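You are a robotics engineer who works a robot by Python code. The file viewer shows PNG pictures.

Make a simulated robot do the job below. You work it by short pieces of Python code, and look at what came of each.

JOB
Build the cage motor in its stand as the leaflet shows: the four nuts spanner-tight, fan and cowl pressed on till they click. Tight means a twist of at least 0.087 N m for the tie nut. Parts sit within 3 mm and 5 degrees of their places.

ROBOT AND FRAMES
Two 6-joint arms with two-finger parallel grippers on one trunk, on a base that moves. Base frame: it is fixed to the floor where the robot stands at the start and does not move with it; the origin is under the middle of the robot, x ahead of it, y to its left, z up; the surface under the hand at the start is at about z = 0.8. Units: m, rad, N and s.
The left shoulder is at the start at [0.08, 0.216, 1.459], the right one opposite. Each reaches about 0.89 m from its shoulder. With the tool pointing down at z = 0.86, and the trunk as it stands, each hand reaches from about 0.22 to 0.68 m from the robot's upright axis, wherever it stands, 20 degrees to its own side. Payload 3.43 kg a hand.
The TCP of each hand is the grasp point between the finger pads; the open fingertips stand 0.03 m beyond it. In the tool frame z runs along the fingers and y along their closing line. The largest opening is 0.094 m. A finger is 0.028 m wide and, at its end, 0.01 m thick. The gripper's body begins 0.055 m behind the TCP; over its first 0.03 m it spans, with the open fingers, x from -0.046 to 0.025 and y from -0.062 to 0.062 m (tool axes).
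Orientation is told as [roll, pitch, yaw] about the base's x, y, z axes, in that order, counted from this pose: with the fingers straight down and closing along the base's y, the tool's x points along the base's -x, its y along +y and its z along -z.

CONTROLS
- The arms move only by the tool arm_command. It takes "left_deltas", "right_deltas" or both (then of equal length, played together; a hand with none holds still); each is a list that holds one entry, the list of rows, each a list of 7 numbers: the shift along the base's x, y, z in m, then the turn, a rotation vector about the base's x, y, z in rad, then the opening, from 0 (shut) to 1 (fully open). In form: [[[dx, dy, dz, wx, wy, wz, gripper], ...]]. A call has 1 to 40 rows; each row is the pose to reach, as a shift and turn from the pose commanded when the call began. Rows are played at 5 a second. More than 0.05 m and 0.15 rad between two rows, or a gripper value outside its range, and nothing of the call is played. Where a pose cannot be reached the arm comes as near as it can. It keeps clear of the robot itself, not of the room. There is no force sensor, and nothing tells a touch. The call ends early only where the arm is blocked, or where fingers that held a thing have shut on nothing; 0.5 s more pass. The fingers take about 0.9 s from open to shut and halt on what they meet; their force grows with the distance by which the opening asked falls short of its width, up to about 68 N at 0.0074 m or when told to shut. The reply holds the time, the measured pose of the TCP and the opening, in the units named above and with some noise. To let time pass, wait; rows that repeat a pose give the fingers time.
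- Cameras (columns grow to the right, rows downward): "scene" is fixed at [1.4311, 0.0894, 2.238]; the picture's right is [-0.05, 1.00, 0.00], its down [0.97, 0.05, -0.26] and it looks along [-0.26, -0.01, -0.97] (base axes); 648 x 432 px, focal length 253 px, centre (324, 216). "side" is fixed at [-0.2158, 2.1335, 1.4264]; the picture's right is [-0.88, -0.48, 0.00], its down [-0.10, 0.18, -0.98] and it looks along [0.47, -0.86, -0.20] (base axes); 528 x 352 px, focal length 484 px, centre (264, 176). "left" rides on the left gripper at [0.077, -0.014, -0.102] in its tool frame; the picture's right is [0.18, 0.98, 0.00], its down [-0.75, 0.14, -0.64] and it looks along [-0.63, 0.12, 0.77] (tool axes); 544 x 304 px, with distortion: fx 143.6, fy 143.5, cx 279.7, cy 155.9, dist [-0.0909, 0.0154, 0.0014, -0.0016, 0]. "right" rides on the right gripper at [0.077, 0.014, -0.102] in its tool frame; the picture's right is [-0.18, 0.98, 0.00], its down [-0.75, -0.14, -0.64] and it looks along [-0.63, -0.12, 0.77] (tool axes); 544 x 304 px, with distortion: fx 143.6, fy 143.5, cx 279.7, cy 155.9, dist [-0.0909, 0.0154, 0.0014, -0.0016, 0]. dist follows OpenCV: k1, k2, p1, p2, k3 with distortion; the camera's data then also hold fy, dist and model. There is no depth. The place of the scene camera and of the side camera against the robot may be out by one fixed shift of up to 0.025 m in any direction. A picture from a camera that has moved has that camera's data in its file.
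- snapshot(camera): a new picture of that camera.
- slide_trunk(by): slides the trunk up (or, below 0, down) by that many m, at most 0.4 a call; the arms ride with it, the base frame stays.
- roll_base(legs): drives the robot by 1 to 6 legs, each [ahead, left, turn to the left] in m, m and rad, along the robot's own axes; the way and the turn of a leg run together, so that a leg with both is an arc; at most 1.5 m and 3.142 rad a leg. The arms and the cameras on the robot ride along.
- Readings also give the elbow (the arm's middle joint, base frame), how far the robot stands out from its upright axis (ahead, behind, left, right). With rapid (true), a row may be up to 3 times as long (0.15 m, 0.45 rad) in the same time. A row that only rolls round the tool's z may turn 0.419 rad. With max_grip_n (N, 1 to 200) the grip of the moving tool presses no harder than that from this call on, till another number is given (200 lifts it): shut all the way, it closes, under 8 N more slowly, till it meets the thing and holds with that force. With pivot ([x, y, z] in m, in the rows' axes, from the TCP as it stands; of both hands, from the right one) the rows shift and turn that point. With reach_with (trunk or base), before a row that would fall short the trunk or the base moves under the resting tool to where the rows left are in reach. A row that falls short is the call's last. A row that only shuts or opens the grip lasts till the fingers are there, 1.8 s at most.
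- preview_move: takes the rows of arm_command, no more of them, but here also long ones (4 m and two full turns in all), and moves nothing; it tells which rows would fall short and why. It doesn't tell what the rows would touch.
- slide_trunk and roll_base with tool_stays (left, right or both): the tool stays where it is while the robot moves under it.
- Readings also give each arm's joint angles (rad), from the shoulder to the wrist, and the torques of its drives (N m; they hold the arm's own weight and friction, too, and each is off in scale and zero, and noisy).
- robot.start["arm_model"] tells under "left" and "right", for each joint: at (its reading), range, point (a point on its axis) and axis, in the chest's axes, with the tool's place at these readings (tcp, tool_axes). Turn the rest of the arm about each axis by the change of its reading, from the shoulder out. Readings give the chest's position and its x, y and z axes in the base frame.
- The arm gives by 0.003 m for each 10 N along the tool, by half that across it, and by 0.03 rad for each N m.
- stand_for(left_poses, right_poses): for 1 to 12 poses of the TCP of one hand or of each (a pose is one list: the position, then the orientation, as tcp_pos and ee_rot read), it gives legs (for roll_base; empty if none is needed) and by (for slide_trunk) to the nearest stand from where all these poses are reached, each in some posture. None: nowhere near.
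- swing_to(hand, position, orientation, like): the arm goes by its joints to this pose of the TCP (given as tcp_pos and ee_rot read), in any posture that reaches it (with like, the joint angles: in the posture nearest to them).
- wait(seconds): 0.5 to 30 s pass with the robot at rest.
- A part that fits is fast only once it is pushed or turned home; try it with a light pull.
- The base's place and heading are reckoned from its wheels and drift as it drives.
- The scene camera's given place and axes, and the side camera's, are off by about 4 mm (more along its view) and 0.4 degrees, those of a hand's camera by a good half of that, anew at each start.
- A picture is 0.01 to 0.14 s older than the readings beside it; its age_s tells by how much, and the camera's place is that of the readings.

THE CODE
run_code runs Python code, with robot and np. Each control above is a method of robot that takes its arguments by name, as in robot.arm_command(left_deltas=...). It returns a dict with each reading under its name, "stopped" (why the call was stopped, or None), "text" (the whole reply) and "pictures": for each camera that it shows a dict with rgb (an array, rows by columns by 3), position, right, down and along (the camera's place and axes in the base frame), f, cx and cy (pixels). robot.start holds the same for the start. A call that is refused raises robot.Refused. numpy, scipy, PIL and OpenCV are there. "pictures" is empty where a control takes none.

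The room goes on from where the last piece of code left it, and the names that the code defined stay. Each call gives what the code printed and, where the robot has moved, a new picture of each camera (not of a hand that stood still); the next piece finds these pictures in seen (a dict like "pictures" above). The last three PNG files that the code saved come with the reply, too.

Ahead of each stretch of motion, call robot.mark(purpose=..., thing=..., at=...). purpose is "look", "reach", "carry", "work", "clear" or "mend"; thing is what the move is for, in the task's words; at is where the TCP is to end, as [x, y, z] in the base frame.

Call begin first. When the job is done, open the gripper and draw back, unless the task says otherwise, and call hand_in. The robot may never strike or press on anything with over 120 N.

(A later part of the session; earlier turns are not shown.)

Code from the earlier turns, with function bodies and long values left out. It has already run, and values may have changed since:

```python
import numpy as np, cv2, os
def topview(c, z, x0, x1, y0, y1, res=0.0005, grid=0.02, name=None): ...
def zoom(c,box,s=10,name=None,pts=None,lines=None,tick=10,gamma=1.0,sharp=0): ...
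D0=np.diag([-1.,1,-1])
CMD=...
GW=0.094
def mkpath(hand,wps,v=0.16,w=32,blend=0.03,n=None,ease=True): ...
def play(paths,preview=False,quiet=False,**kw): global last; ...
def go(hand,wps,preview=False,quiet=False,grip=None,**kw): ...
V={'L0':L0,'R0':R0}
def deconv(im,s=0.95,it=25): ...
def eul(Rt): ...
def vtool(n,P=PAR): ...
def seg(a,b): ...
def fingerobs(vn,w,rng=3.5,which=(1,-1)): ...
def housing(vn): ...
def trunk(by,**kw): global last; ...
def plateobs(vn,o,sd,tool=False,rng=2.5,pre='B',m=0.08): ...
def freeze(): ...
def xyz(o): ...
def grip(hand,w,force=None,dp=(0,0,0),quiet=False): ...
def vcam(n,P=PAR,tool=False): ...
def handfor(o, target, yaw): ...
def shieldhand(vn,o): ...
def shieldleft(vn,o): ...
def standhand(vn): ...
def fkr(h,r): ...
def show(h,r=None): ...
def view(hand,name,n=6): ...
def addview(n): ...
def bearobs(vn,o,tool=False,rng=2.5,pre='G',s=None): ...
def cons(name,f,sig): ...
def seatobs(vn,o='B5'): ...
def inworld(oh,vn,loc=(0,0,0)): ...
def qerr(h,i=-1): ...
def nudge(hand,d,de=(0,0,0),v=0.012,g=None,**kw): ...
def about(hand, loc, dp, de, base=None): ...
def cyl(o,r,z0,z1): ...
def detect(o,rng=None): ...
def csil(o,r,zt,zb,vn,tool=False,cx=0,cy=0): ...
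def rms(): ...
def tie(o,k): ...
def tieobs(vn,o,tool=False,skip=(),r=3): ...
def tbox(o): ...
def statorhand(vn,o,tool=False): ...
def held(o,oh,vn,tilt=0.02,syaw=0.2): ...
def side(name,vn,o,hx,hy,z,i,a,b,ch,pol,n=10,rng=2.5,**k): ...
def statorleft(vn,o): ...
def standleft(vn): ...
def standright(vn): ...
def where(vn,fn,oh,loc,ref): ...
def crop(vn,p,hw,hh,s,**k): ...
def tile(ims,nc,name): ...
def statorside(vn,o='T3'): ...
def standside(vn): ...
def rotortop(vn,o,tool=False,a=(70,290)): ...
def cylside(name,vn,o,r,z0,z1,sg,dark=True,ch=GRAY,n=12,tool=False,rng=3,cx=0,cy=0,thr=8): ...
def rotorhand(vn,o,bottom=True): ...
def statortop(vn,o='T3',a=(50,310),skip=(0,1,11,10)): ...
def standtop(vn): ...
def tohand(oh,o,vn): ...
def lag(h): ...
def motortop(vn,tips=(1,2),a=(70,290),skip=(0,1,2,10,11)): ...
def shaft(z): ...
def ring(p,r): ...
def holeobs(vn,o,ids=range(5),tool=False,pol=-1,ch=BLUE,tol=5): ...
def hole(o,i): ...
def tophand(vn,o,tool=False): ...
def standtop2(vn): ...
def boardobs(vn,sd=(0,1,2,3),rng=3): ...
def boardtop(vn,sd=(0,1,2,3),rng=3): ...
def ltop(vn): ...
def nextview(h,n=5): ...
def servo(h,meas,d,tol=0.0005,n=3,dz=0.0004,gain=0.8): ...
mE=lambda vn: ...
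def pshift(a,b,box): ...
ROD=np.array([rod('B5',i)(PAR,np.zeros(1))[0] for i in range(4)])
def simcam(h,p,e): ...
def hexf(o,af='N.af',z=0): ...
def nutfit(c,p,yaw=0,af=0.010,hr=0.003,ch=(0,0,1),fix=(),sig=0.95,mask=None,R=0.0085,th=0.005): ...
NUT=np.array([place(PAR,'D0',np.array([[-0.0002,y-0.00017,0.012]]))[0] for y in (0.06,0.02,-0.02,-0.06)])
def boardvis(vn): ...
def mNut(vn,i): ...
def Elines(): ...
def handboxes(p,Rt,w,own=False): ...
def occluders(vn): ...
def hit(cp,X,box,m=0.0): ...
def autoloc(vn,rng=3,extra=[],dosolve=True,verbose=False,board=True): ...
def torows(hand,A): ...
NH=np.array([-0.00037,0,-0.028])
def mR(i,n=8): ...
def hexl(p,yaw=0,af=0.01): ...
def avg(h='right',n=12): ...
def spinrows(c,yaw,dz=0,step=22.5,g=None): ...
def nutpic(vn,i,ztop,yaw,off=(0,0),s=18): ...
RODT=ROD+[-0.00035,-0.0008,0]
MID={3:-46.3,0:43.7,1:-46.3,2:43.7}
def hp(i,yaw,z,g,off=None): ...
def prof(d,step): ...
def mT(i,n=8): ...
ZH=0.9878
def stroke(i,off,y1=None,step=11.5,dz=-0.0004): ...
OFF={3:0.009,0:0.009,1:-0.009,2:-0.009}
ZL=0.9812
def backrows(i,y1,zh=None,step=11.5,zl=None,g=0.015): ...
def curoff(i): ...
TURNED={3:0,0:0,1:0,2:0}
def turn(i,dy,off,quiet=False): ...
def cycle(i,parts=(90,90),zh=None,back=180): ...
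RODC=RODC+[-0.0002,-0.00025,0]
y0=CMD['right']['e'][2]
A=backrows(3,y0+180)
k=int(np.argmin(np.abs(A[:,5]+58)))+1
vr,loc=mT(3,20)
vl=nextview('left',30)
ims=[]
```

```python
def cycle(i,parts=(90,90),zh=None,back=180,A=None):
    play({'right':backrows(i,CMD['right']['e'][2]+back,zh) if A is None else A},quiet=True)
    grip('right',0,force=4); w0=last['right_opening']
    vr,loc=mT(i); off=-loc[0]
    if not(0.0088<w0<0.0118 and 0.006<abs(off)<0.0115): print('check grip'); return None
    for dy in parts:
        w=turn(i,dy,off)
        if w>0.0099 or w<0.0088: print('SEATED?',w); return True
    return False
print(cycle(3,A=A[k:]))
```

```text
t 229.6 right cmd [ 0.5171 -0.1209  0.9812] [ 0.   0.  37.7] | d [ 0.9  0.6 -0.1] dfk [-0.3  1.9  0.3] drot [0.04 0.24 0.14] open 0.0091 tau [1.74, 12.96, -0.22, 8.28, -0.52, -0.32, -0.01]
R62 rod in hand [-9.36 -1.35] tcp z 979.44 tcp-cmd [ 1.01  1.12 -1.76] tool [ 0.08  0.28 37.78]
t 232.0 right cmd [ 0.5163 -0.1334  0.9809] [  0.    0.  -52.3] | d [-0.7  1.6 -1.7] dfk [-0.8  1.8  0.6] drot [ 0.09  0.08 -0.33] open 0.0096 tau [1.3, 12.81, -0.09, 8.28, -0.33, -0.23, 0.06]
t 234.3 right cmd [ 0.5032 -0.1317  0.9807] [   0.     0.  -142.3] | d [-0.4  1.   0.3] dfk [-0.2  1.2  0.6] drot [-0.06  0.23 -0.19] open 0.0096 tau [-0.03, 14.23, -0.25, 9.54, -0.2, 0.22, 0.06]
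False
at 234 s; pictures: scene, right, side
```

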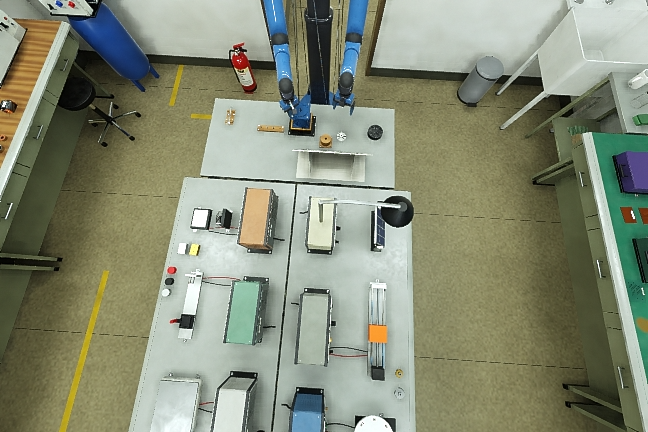

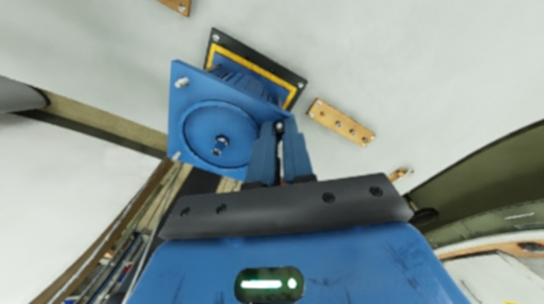

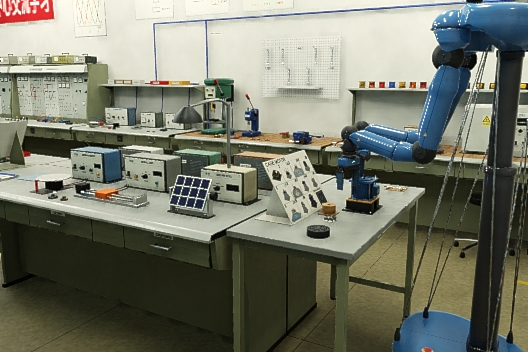

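```python
for n in range(3):
    r=cycle(3); print(n,r,TURNED)
    if r is not False: break
```

```text
t 240.4 right cmd [ 0.5171 -0.1209  0.9812] [ 0.   0.  37.7] | d [-0.4  1.2  1.5] dfk [0.8 0.4 1.7] drot [ 0.05  0.13 -0.08] open 0.009 tau [1.4, 11.9, -0.17, 7.35, -0.48, -0.01, -0.01]
R63 rod in hand [-9.09 -1.35] tcp z 980.95 tcp-cmd [ 0.79  0.93 -0.25] tool [ 0.02  0.17 37.57]
t 242.7 right cmd [ 0.5161 -0.1332  0.9809] [  0.    0.  -52.3] | d [-0.5  1.2  1. ] dfk [0.3 1.  1.6] drot [0.11 0.23 0.03] open 0.009 tau [1.7, 12.73, -0.16, 7.56, -0.55, 0.31, 0.09]
t 245.1 right cmd [ 0.5034 -0.1315  0.9807] [   0.     0.  -142.3] | d [0.4 0.7 0.5] dfk [0.6 0.6 1.5] drot [ 0.27 -0.08  0.16] open 0.009 tau [1.94, 12.32, -0.24, 7.2, -0.75, 0.11, 0.18]
0 False {3: 720, 0: 0, 1: 0, 2: 0}
t 251.6 right cmd [ 0.5171 -0.1209  0.9812] [ 0.   0.  37.7] | d [1.  0.6 0.9] dfk [-0.2  0.6  1.6] drot [0.31 0.3  0.07] open 0.0095 tau [1.44, 13.99, -0.1, 8.04, -0.5, 0.11, 0.02]
R64 rod in hand [-9.04 -1.35] tcp z 979.58 tcp-cmd [ 0.73  0.8  -1.62] tool [ 0.28  0.02 37.81]
t 253.9 right cmd [ 0.5161 -0.1331  0.9809] [  0.    0.  -52.3] | d [ 1.  -0.7 -0.3] dfk [0.9 0.1 2.2] drot [ 0.01 -0.01 -0.01] open 0.0104 tau [-0.01, 11.51, -0.17, 7.3, 0.06, -0.23, 0.05]
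SEATED? 0.0104
1 True {3: 810, 0: 0, 1: 0, 2: 0}
at 254 s; pictures: scene, right, side
```

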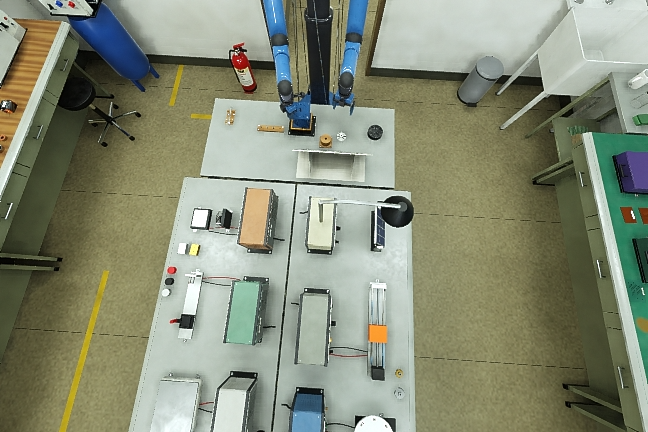

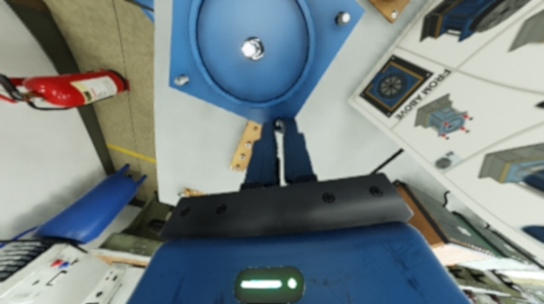

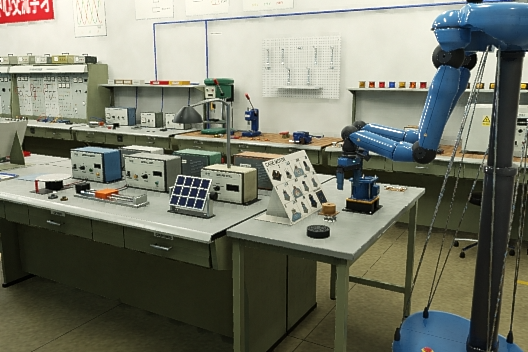

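```python
robot.mark(purpose='clear',thing='nut',at=[0.516,-0.133,1.0])
grip('right',0.022)
c=CMD['right']; go('right',[(c['p']+[0.002,-0.003,0.019],None,None)],v=0.06)
vr,loc=mT(3,24); vl=nextview('left',24); autoloc(vl); print(vl)
NV3=vr
def nuttop(vn,i,z=0.9547,lines=None):
    c=vcam(vn); c['rgb']=deconv(c['rgb'],it=20); p=RODT[i]; o=topview(c,z,p[0]-.012,p[0]+.012,p[1]-.012,p[1]+.012,res=0.00005,grid=0)[:480,:480].copy()
    if lines is not None:
        for L in lines: cv2.polylines(o,[np.round(np.stack([(p[1]+.012-L[:,1]),(p[0]+.012-L[:,0])],1)/0.00005).astype(np.int32)],False,(0,255,0),1)
    return o
c=dict(vcam('L50')); c['rgb']=deconv(V[vl]['rgb'],it=20)
tile([nuttop(vr,3),zoom(c,(96,176,116,196),24,gamma=0.8,tick=5)],2,'a.png')
```

```text
t 255.5 right cmd [ 0.5161 -0.1331  0.9809] [  0.    0.  -52.3] | d [ 0.1 -1.   1.9] dfk [ 0.8 -0.1  2.7] drot [-0.12 -0.03 -0.03] open 0.0223 tau [-0.17, 12.6, -0.11, 6.85, 0.03, -0.11, 0.06]
t 256.8 right cmd [ 0.5181 -0.1361  1.    ] [  0.    0.  -52.3] | d [1.  0.5 1.4] dfk [ 0.9 -0.9  3.4] drot [-0.11 -0.02 -0.04] open 0.0223 tau [-0.47, 12.67, -0.21, 7.36, 0.03, -0.26, 0.1]
R65 rod in hand [-14.     1.15] tcp z 1000.36 tcp-cmd [ 0.91 -2.19  0.41] tool [  0.01  -0.17 -52.43]
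L52
at 257 s; pictures: scene, right, side, a.png
```

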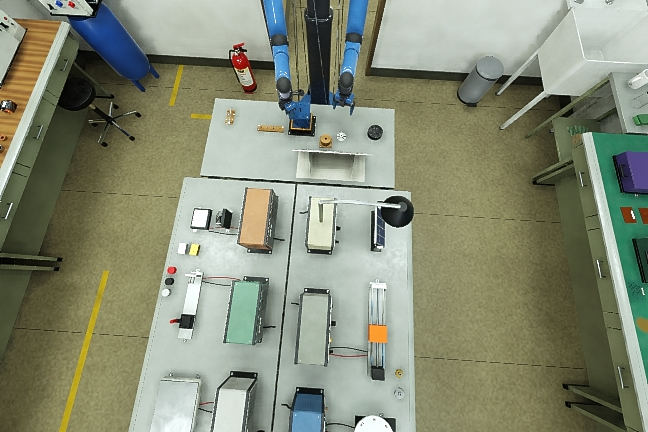

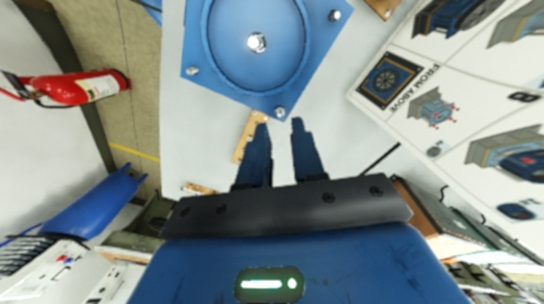

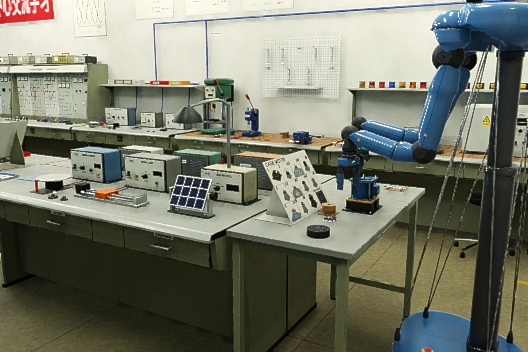

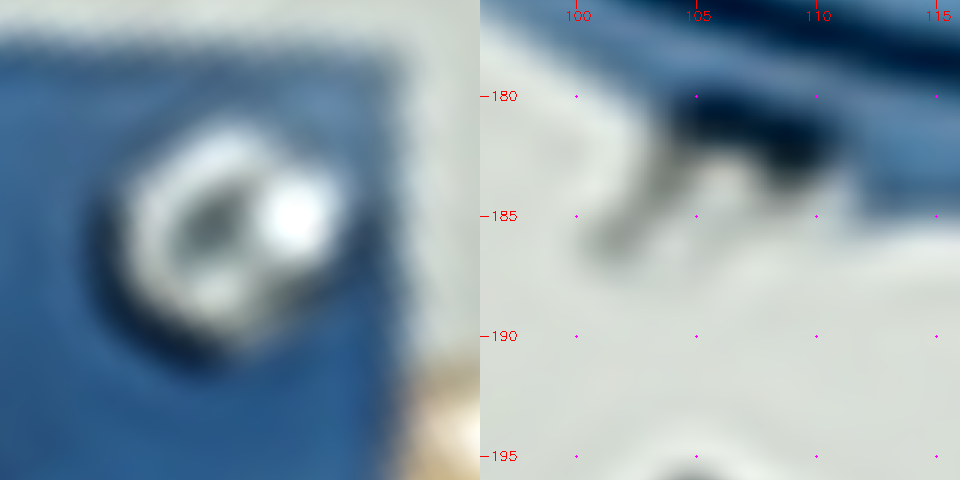

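```python
NYAW={3:-2.0}
def reachnut(j,off):
    c=CMD['right']; t=np.r_[NUT[j][:2]+off*np.array([np.cos(-0.02),np.sin(-0.02)])+[0.0005,0.0008],0.846]
    robot.mark(purpose='reach',thing='nut',at=[float(x) for x in t])
    go('right',[(((c['p'][0]+t[0])/2,-0.215,1.006),(0,0,-1.3+0.25*(c['e'][2]+1.3)),None),((t[0],t[1],0.93),(0,0,-1.3),None),((t[0],t[1],0.856),(0,0,-1.3),None)],v=0.15,w=40,blend=0.025)
    vr=nextview('right',10); loc=mNut(vr,j)
    d=loc-[-off,0,-0.0235]
    if np.abs(d[:2]).max()>0.005: print('check'); return vr,loc
    e=vtool(vr)[0]-CMD['right']['p']
    nudge('right',[0.6*d[0],0.6*d[1],d[2]+e[2]-0.0003],v=0.03)
    vr=nextview('right',10); loc=mNut(vr,j); return vr,loc
vr,loc=reachnut(1,OFF[2])
crop(vr,NUT[1],50,35,10,name='a.png',sharp=0.5);
```

```text
t 259.7 right cmd [ 0.4958 -0.2611  0.856 ] [ 0.   0.  -1.3] | d [ 2.  -0.3  0.9] dfk [0.5 0.8 1.7] drot [-0.1   0.12 -0.17] open 0.0223 tau [-0.02, 10.71, 0.05, 7.04, 0.03, -0.16, 0.04]
R66 nut [ 504.21 -261.91  823.01] yaw -1.3 hr 3.27 in hand [  7.73  -1.05 -34.62] tool [-0.09  0.11 -1.46]
t 260.7 right cmd [ 0.4951 -0.2618  0.8462] [ 0.   0.  -1.3] | d [ 0.6 -1.5  0.1] dfk [ 0.4 -0.   1.7] drot [-0.12  0.01 -0.16] open 0.0223 tau [0.01, 10.61, -0.26, 6.96, 0.03, -0.14, 0.05]
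R67 nut [ 504.77 -261.77  823.01] yaw -2.6 hr 3.12 in hand [  9.63   0.7  -24.91] tool [-0.1   0.02 -1.46]
at 261 s; pictures: scene, right, side, a.png
```

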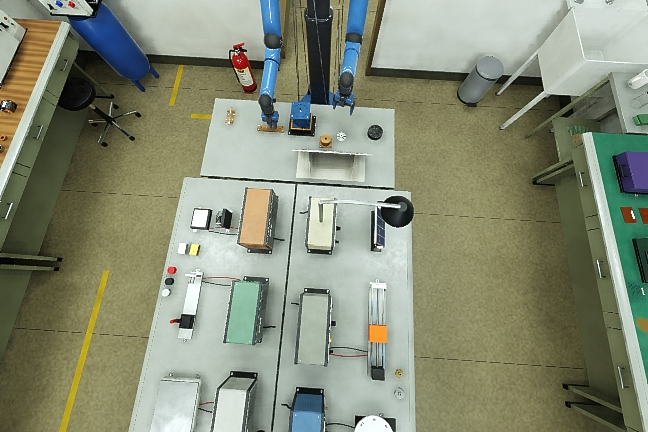

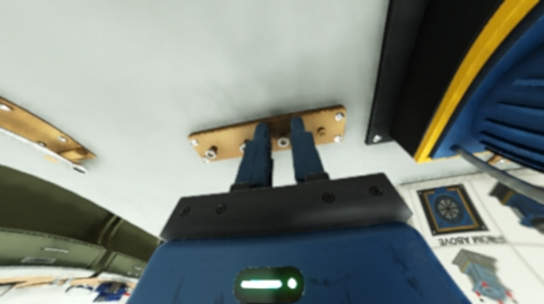

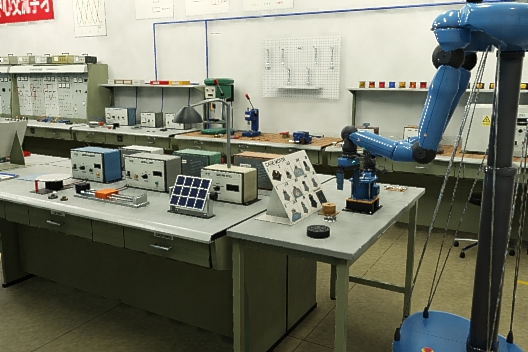

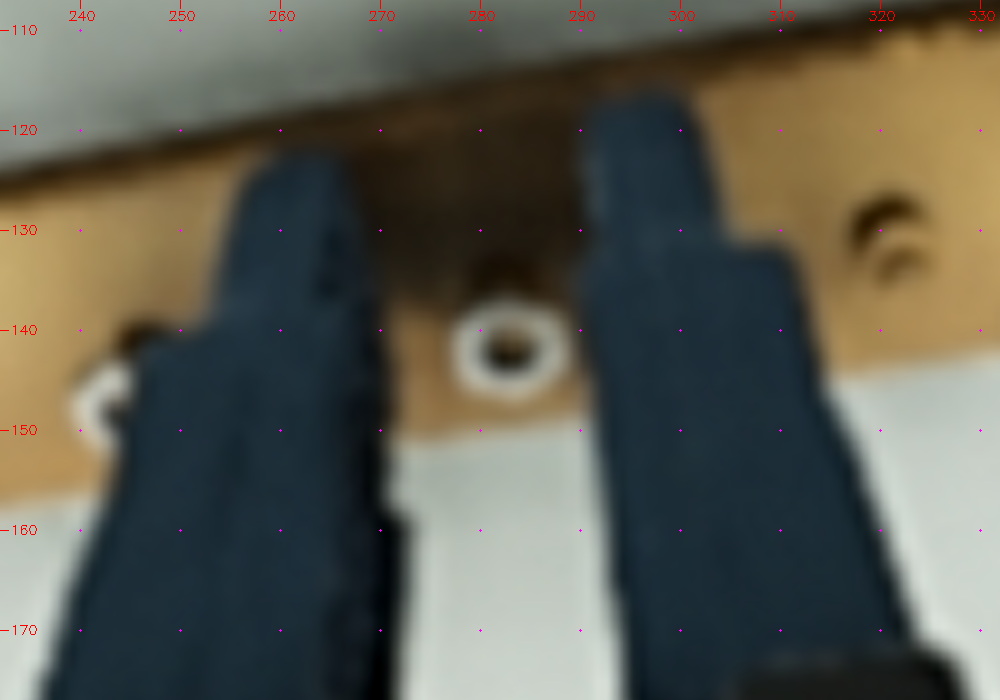

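```python
def takenut(j,loc,off):
    global NH
    d=loc-[-off,0,-0.0235]
    grip('right',0,force=22,dp=(0.5*d[0],0.5*d[1],d[2]))
    vr=nextview('right',8); boardvis(vr); p,Rt=vtool(vr); l=(Rt@D0).T@(NUT[j]-p); print(vr,'held at',(l*1000).round(2))
    NH=np.array([l[0],0,l[2]-0.005]); return 0.0088<last['right_opening']<0.0099
def carrynut(i,yaw):
    c=CMD['right']; t=hp(i,yaw,0,0,-NH[0])[:2]; z=ROD[i][2]-NH[2]+0.004
    robot.mark(purpose='carry',thing='nut',at=[float(t[0]),float(t[1]),0.983])
    W=[(c['p']+[0,0,0.02],None,None),(c['p']+[0,0,0.05],None,None),((0.7*c['p'][0]+0.3*t[0],-0.22,1.012),(0,0,0.55*yaw),None),((t[0],t[1],1.016),(0,0,0.97*yaw),None),((t[0],t[1],z),(0,0,yaw),None)]
    A=mkpath('right',W,v=0.13,w=40,blend=0.012); print(len(A),'min z past plate edge',A[(A[:,1]>-0.175)][:-3,2].min())
    play({'right':A})
def mR(i,n=8):
    vn=nextview('right',n); autoloc(vn); p,Rt=vtool(vn); d=p+Rt@D0@NH-RODT[i]
    print(vn,'nut bottom - rod tip',(d*1000).round(2),'tcp-cmd',((p-CMD['right']['p'])*1000).round(2),'tool',eul(Rt).round(2)); return vn,d
RODT=ROD+[-0.0004,-0.0005,0]
if takenut(1,loc,OFF[2]):
    carrynut(2,MID[2]+84); vr,d=mR(2,12)
    vl=nextview('left',16); autoloc(vl)
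    zoom(vcam(vr),(205,70,375,190),6,'a.png',sharp=0.5,lines=Elines(),gamma=0.8)
    zoom(vcam(vl),(0,110,100,190),10,'b.png',sharp=0.5,gamma=0.8)
```

```text
t 261.9 right cmd [ 0.4954 -0.2614  0.8448] [ 0.   0.  -1.3] | d [0.3 0.6 1.3] dfk [-0.5 -0.3  1.6] drot [-0.12  0.01 -0.16] open 0.0103 tau [0.25, 11.67, -0.18, 6.41, 0.07, -0.12, 0.01]
R68 held at [  9.79  -0.3  -23.46]
at 262 s; pictures: scene, right, side
```

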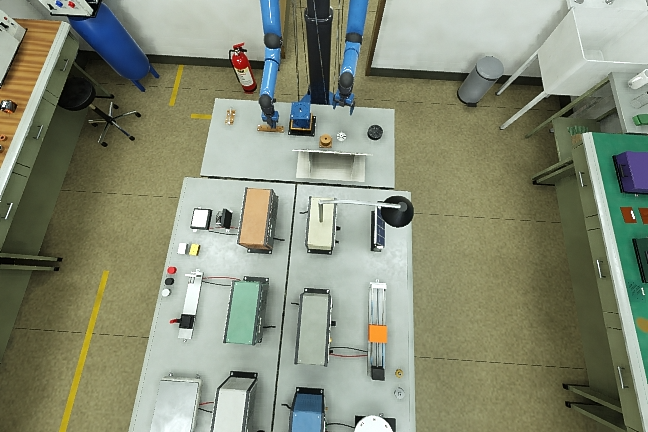

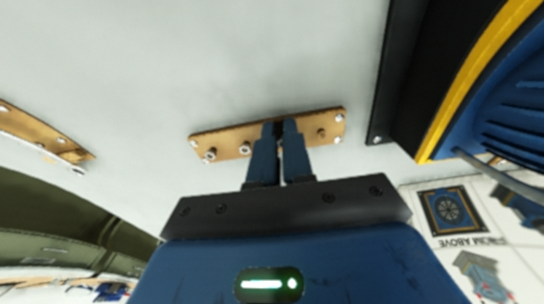

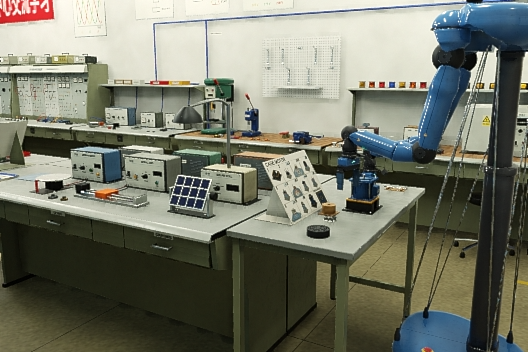

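```python
vr=nextview('right',20)
ims=[]
for vn in ['R37','R67','R68',vr]:
    c=vcam(vn,tool='H'); c['rgb']=np.clip(deconv(c['rgb'],it=15).astype(float)*1.5,0,255).astype(np.uint8)
    ims.append(zoom(c,(268,116,294,166),12,gamma=0.7,tick=5,lines=[hexl(NH+[0,0,.005])] if vn in('R67',vr) else None))
tile(ims,4,'a.png')
for vn in ['R37','R68',vr]:
    im=V[vn]['rgb'].astype(float)[156:166,272:288,0].mean(0); print(vn,im.round(0))
```

```text
R37 [ 22.  19.  15.   9.   5.   9.  21.  51.  92. 115.  89.  46.  25.  23.  24.  23.]
R68 [ 26.  25.  24.  19.  12.  11.  20.  48.  88. 110.  87.  48.  31.  30.  30.  30.]
R69 [ 26.  25.  23.  19.  12.  11.  20.  48.  88. 110.  86.  48.  31.  30.  30.  30.]
at 262 s; pictures: a.png
```

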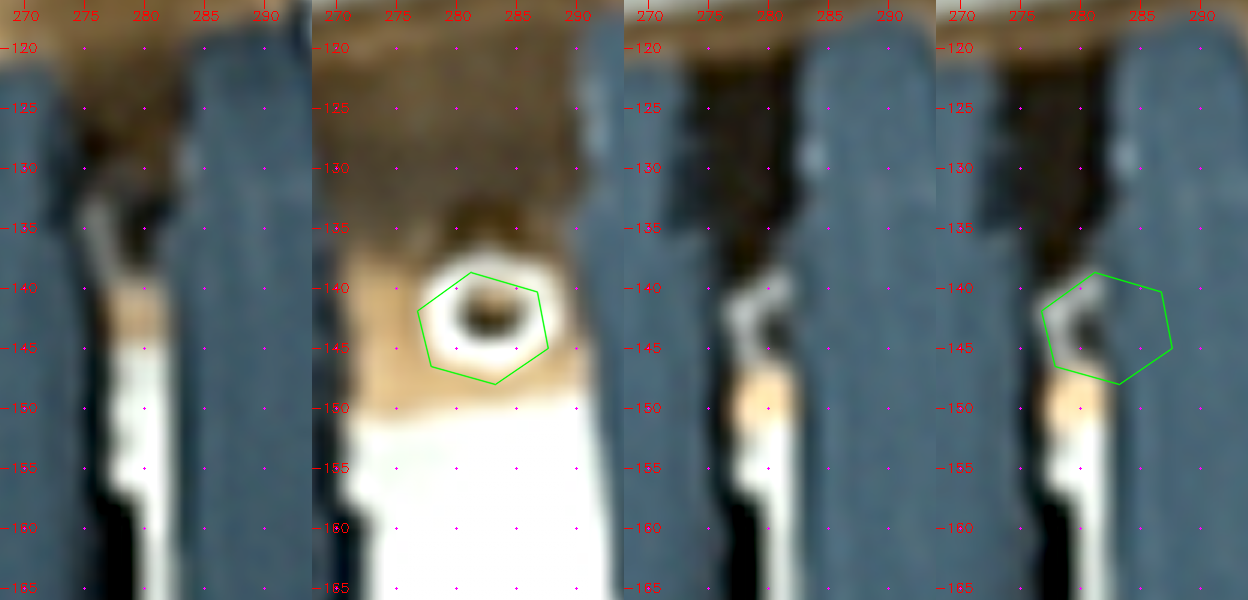

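```python
NH[0]=0.0096
carrynut(2,MID[2]+84); vr,d=mR(2,12)
vl=nextview('left',16); autoloc(vl)
zoom(vcam(vr),(205,70,375,190),6,'a.png',sharp=0.5,lines=Elines(),gamma=0.8)
zoom(vcam(vl),(0,110,100,190),10,'b.png',sharp=0.5,gamma=0.8);
```

```text
21 min z past plate edge 1.0142837392968802
t 266.7 right cmd [ 0.4286 -0.1317  0.9939] [  0.    0.  127.7] | d [ 0.1 -2.   0.7] dfk [ 1.1 -1.   2.2] drot [0.1  0.01 0.1 ] open 0.0093 tau [-0.17, 8.5, -0.31, 7.35, 0.03, -0.24, 0.11]
R70 nut bottom - rod tip [ 0.74 -1.57  5.72] tcp-cmd [ 1.64 -1.93  1.71] tool [  0.05  -0.08 127.76]
at 267 s; pictures: scene, right, side, a.png, b.png
```

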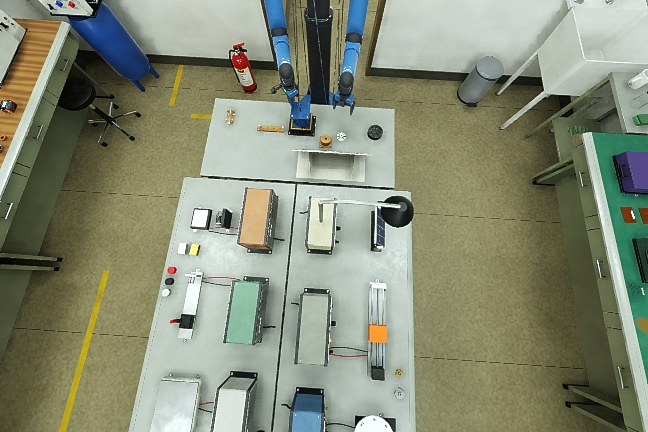

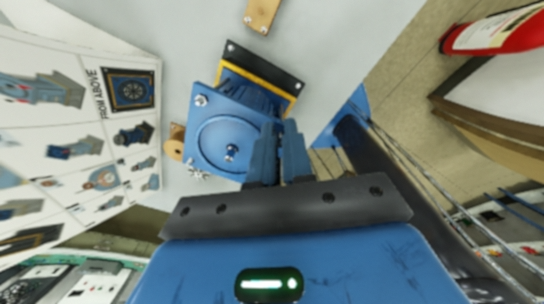

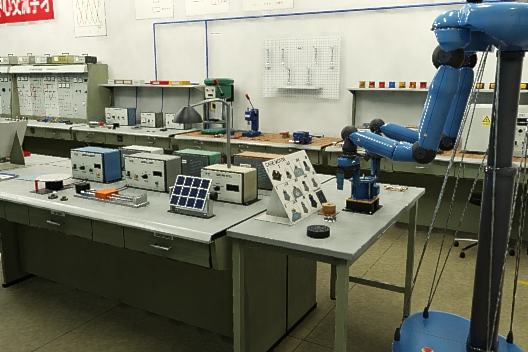

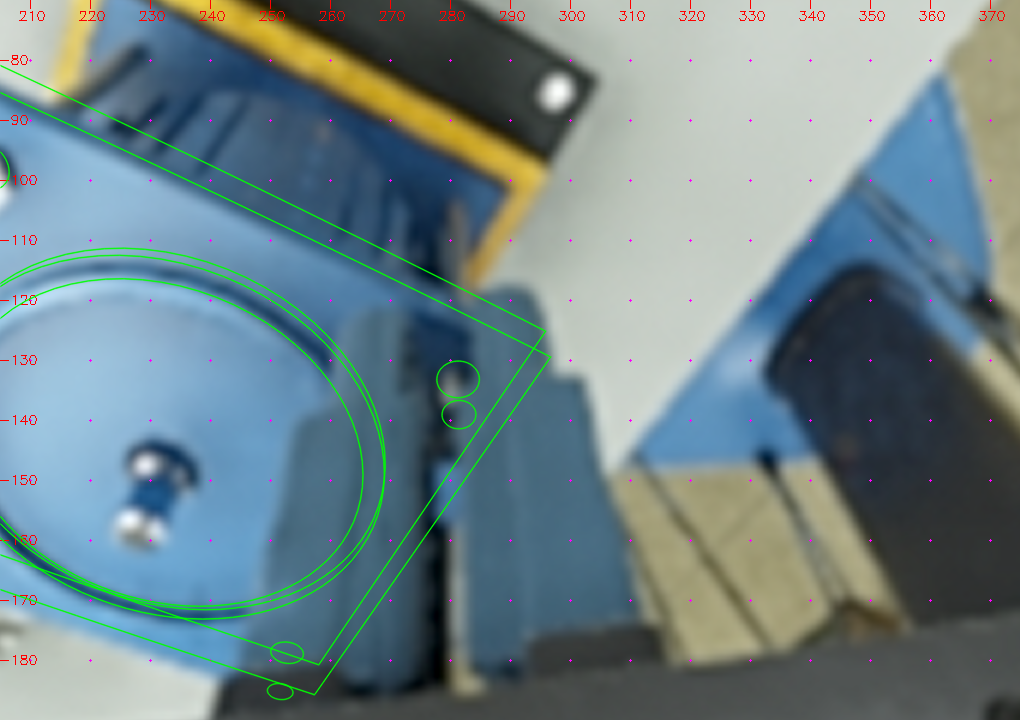

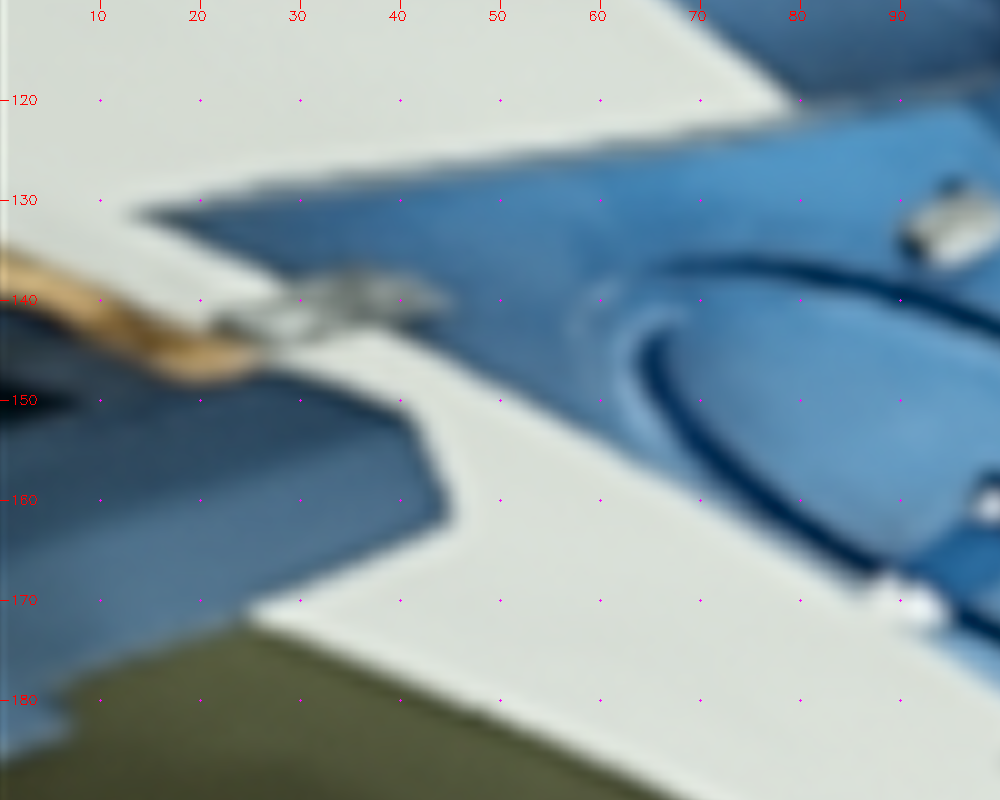

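```python
def setnut(i,d):
    nudge('right',[-0.7*d[0],-0.7*d[1],0.0012-d[2]],v=0.012); vr,d=mR(i)
    if np.hypot(d[0],d[1])>0.0009:
        nudge('right',[-0.6*d[0],-0.6*d[1],-0.0005],v=0.012); vr,d=mR(i)
    if np.hypot(d[0],d[1])>0.0011: return vr,d
    nudge('right',[-0.3*d[0],-0.3*d[1],-0.004-d[2]],v=0.012); vr,d=mR(i)
    if d[2]>-0.002: return vr,d
    nudge('right',[0,0,-0.0078-d[2]],v=0.012); return mR(i)
vr,d=setnut(2,d)
vl=nextview('left',16); autoloc(vl)
crop(vr,ROD[2],30,25,16,name='a.png',sharp=0.5,gamma=0.6)
zoom(vcam(vl),(0,110,100,190),10,'b.png',sharp=0.5,gamma=0.8);
```

```text
t 268.0 right cmd [ 0.4281 -0.1306  0.9894] [  0.    0.  127.7] | d [-0.6 -1.2  0.1] dfk [-0.3 -1.   1.7] drot [0.06 0.19 0.04] open 0.0093 tau [-0.02, 8.02, -0.26, 6.61, 0.01, -0.12, 0.03]
R71 nut bottom - rod tip [-0.17 -0.03  1.2 ] tcp-cmd [ 1.29 -1.5   1.7 ] tool [  0.13  -0.13 127.66]
t 269.3 right cmd [ 0.4281 -0.1306  0.9842] [  0.    0.  127.7] | d [0.1 0.3 0.8] dfk [-1.2  0.1  2.1] drot [0.08 0.25 0.07] open 0.0093 tau [1.36, 8.37, -0.22, 6.64, -0.5, -0.06, 0.02]
R72 nut bottom - rod tip [-0.14  0.8  -3.07] tcp-cmd [ 1.31 -0.7   2.62] tool [  0.17  -0.22 127.67]
t 270.2 right cmd [ 0.4281 -0.1306  0.9795] [  0.    0.  127.7] | d [-0.5  0.8  2.5] dfk [-0.4  0.8  2.5] drot [0.07 0.13 0.09] open 0.0093 tau [0.02, 7.51, -0.2, 6.26, -0.07, 0.0, 0.01]
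R73 nut bottom - rod tip [-0.16  0.98 -7.05] tcp-cmd [ 1.21 -0.47  3.4 ] tool [  0.09  -0.04 127.7 ]
at 270 s; pictures: scene, right, side, a.png, b.png
```

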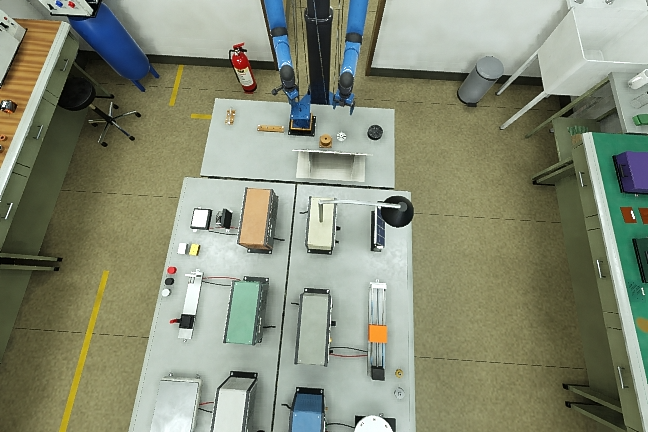

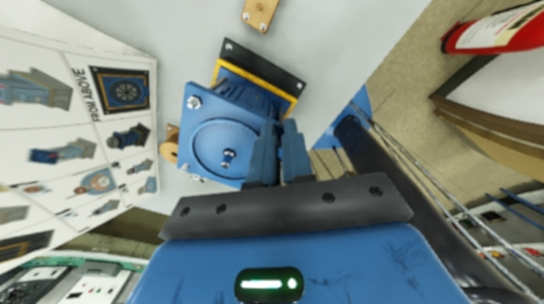

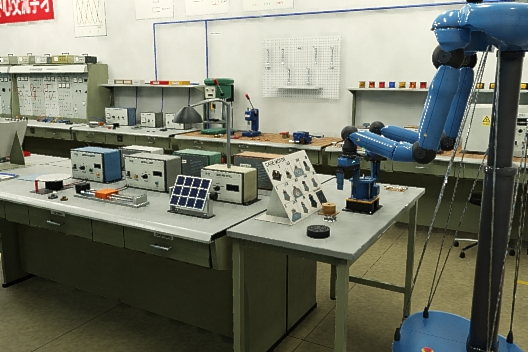

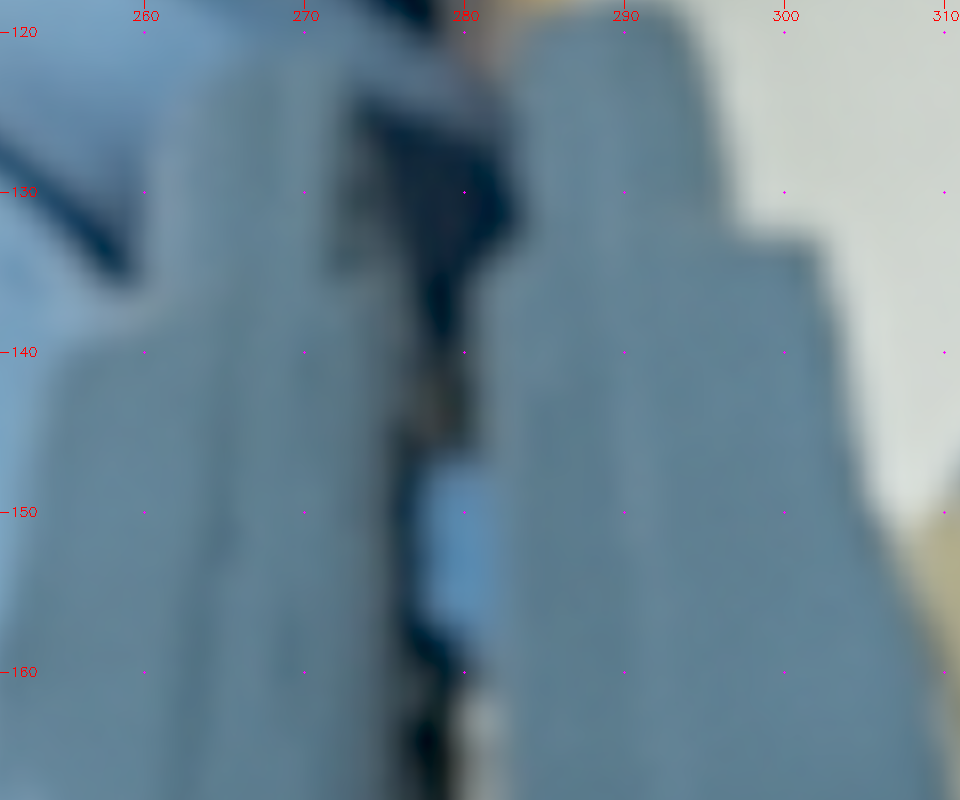

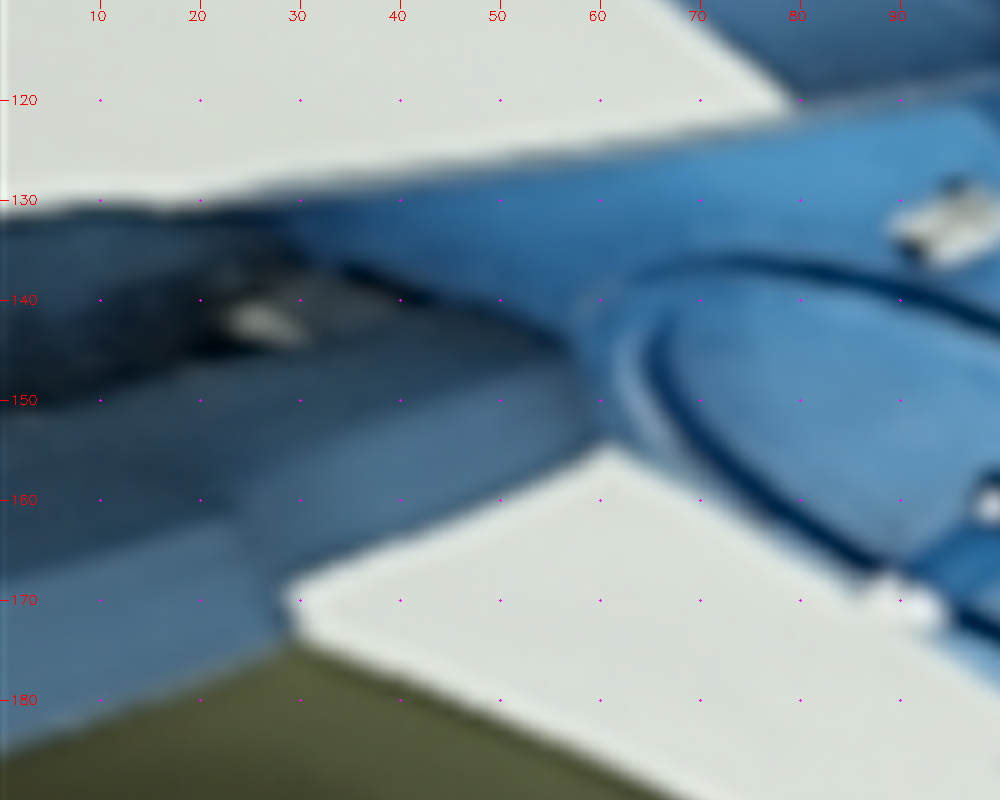

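```python
def fedges(rgb,ref=None,r=2.5):
    im=cv2.GaussianBlur(rgb.astype(np.float32),(0,0),0.6); out=[]
    for sd,(vs,u0) in enumerate([(np.arange(143,178),lambda v:255.5+(v-143)*(246.3-255.5)/35),(np.arange(137,172),lambda v:302.5+(v-137)*(310.3-302.5)/35)]):
        uu=u0(vs) if ref is None else ref[sd]; d=np.arange(-r-.5,r+.501,0.05)
        pr=cv2.remap(im,(uu[:,None]+d[None]).astype(np.float32),np.repeat(vs[:,None],len(d),1).astype(np.float32),cv2.INTER_CUBIC)
        g=np.linalg.norm(pr[:,20:]-pr[:,:-20],axis=2); w=np.clip(g-0.7*g.max(1,keepdims=True),0,None)
        out.append((uu+(w*d[10:-10]).sum(1)/(w.sum(1)+1e-9),g.max(1),vs))
    return out
e=fedges(V['R69']['rgb']); FREF=[np.polyval(np.polyfit(x[2],x[0],1),x[2]) for x in e]
def gap(rgb,v=False):
    e=fedges(rgb,FREF); o=[]
    for sd in (0,1):
        d=(e[sd][0]-FREF[sd])*(1 if sd else -1); w=e[sd][1]**2; k=np.argsort(d); o.append((d[k][np.searchsorted(np.cumsum(w[k]),w.sum()/2)],np.sqrt(w.mean())))
    if v: return np.round(o,2).ravel()
    w=np.array([o[0][1],o[1][1]])**2; return 10+2*(o[0][0]*w[0]+o[1][0]*w[1])/w.sum()/1.4
for vn in ['R37','R38','R43','R46','R49','R50','R51','R53','R55','R56','R57','R58','R59','R60','R62','R63','R64','R70','R73']: print(vn,V[vn]['rd']['right_opening'],gap(V[vn]['rgb'],1),round(gap(V[vn]['rgb']),2))
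RODC[2][:2]=(0.4224,-0.1233); RODT[2][:2]+=(-0.0001,0.0006)
robot.mark(purpose='work',thing='nut',at=[float(x) for x in hp(2,-52.3,0.981,0)[:3]])
turn(2,180,-0.0096); vr,d=mR(2); print(gap(V[vr]['rgb']))
```

```text
R37 0.0092 [-0.03 74.98  0.04 80.26] 10.01
R38 0.0092 [-0.1  17.04  0.28 46.67] 10.33
R43 0.0092 [-0.03 53.81  0.48 15.78] 10.01
R46 0.0092 [ 0.49 21.82  0.51 54.49] 10.73
R49 0.0141 [ 2.32 67.25  2.42 23.17] 13.33
R50 0.0108 [ 1.05 85.36  1.48 58.82] 11.7
R51 0.0096 [ 2.05 23.69  0.24 60.62] 10.68
R53 0.0093 [ 0.72 12.47  0.06 61.11] 10.12
R55 0.0096 [ 0.2  79.85  0.26 69.2 ] 10.32
R56 0.0097 [ 0.29 93.08  0.45 77.82] 10.5
R57 0.0097 [ 0.37 84.42  0.44 81.2 ] 10.58
R58 0.0097 [ 0.78 13.65  0.58 61.55] 10.85
R59 0.0091 [ 0.03 78.59  0.07 69.84] 10.07
R60 0.0096 [ 0.28 81.98  0.44 66.37] 10.49
R62 0.0091 [-0.02 80.8   0.07 65.56] 10.03
R63 0.009 [-0.1  82.84 -0.03 69.43] 9.9
R64 0.0095 [ 0.22 82.66  0.27 66.36] 10.34
R70 0.0093 [-0.27 24.33 -0.04 44.31] 9.87
R73 0.0093 [-0.39 20.88 -0.1  45.55] 9.78
t 274.2 right cmd [ 0.4165 -0.1157  0.979 ] [  0.    0.  -52.3] | d [ 1.1 -0.6  2.5] dfk [-0.5 -0.4  4. ] drot [ 0.01 -0.05 -0.25] open 0.0093 tau [-1.46, 5.79, -0.14, 5.46, 0.55, -0.31, 0.08]
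R74 nut bottom - rod tip [-0.81 -2.17 -6.82] tcp-cmd [ 0.24 -2.67  4.12] tool [  0.05  -0.06 -52.58]
9.824884251856846
at 274 s; pictures: scene, right, side
```

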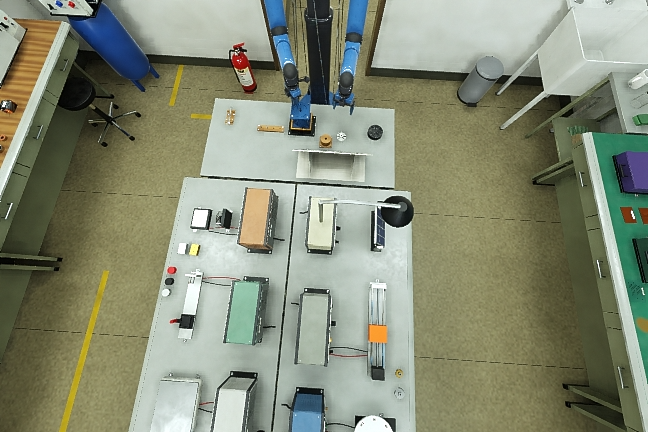

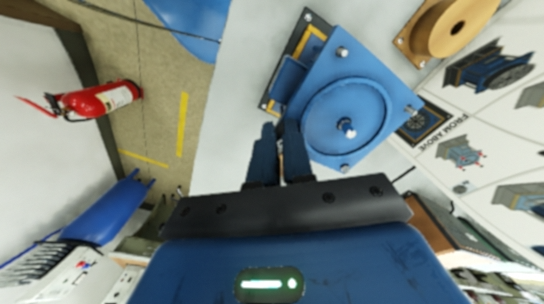

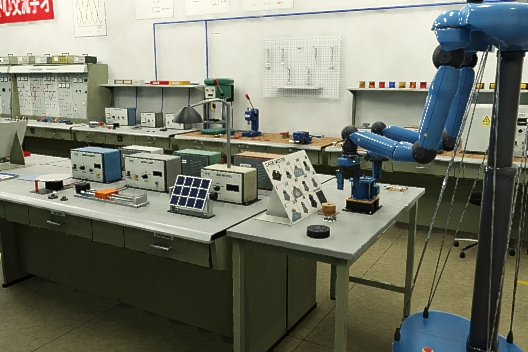

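```python
RODT[2][:2]+=(-0.0004,-0.0008); RODC[2][:2]=(0.4225,-0.1238)
vl0=nextview('left',16)
for n in range(3):
    r=cycle(2,parts=(180,),zh=max(ZH,0.9912-TURNED[2]/360*0.001)); print(n,r,TURNED)
    if r is not False: break
vl=nextview('left',16)
ims=[]
for vn in ['L54',vl0,vl]:
    c=dict(vcam('L50')); c['rgb']=deconv(V[vn]['rgb'],it=20); ims.append(zoom(c,(10,125,70,160),16,gamma=0.6,tick=5))
tile(ims,1,'a.png')
```

```text
t 281.6 right cmd [ 0.4276 -0.1304  0.9812] [  0.    0.  127.7] | d [ 0.3 -0.1  0.2] dfk [-1.2  0.3  1.3] drot [-0.15  0.19 -0.19] open 0.0098 tau [-1.49, 9.74, -0.08, 7.81, 0.51, 0.0, 0.13]
R75 rod in hand [8.46 1.08] tcp z 982.42 tcp-cmd [ 1.58 -0.27  1.22] tool [  0.28  -0.   127.38]
t 285.7 right cmd [ 0.4173 -0.1171  0.9807] [  0.    0.  -52.3] | d [-0.7  0.6  0.7] dfk [-1.   0.7  2.3] drot [ 0.15 -0.09 -0.22] open 0.0098 tau [0.34, 9.41, -0.25, 7.92, 0.08, -0.09, 0.01]
0 False {3: 810, 0: 0, 1: 0, 2: 360}
t 292.8 right cmd [ 0.4276 -0.1304  0.9812] [  0.    0.  127.7] | d [2.  0.1 2.1] dfk [ 0.  -0.1  2. ] drot [-0.14  0.08 -0.13] open 0.009 tau [0.38, 8.8, -0.4, 8.1, -0.13, -0.1, 0.02]
R76 rod in hand [8.96 1.04] tcp z 983.46 tcp-cmd [ 1.81 -0.64  2.26] tool [  0.22   0.11 127.51]
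t 296.8 right cmd [ 0.417  -0.1167  0.9807] [  0.    0.  -52.3] | d [0.2 0.3 2. ] dfk [-0.6  0.2  1.1] drot [ 0.08  0.   -0.33] open 0.009 tau [0.51, 7.12, -0.2, 7.44, -0.37, -0.33, -0.01]
1 False {3: 810, 0: 0, 1: 0, 2: 540}
t 303.1 right cmd [ 0.4276 -0.1304  0.9812] [  0.    0.  127.7] | d [ 0.2 -0.3 -0.2] dfk [-0.4 -0.7  1.4] drot [-0.    0.    0.01] open 0.0093 tau [0.01, 8.78, -0.28, 7.58, -0.09, -0.19, 0.06]
R77 rod in hand [9.03 1.02] tcp z 982.27 tcp-cmd [ 1.82 -0.78  1.07] tool [  0.06   0.01 127.62]
t 307.2 right cmd [ 0.417  -0.1167  0.9807] [  0.    0.  -52.3] | d [-0.6  0.2  1.5] dfk [-0.8  0.3  2.5] drot [ 0.19  0.28 -0.06] open 0.0093 tau [0.12, 9.74, -0.2, 8.82, -0.03, 0.36, 0.09]
2 False {3: 810, 0: 0, 1: 0, 2: 720}
at 307 s; pictures: scene, side, a.png
```

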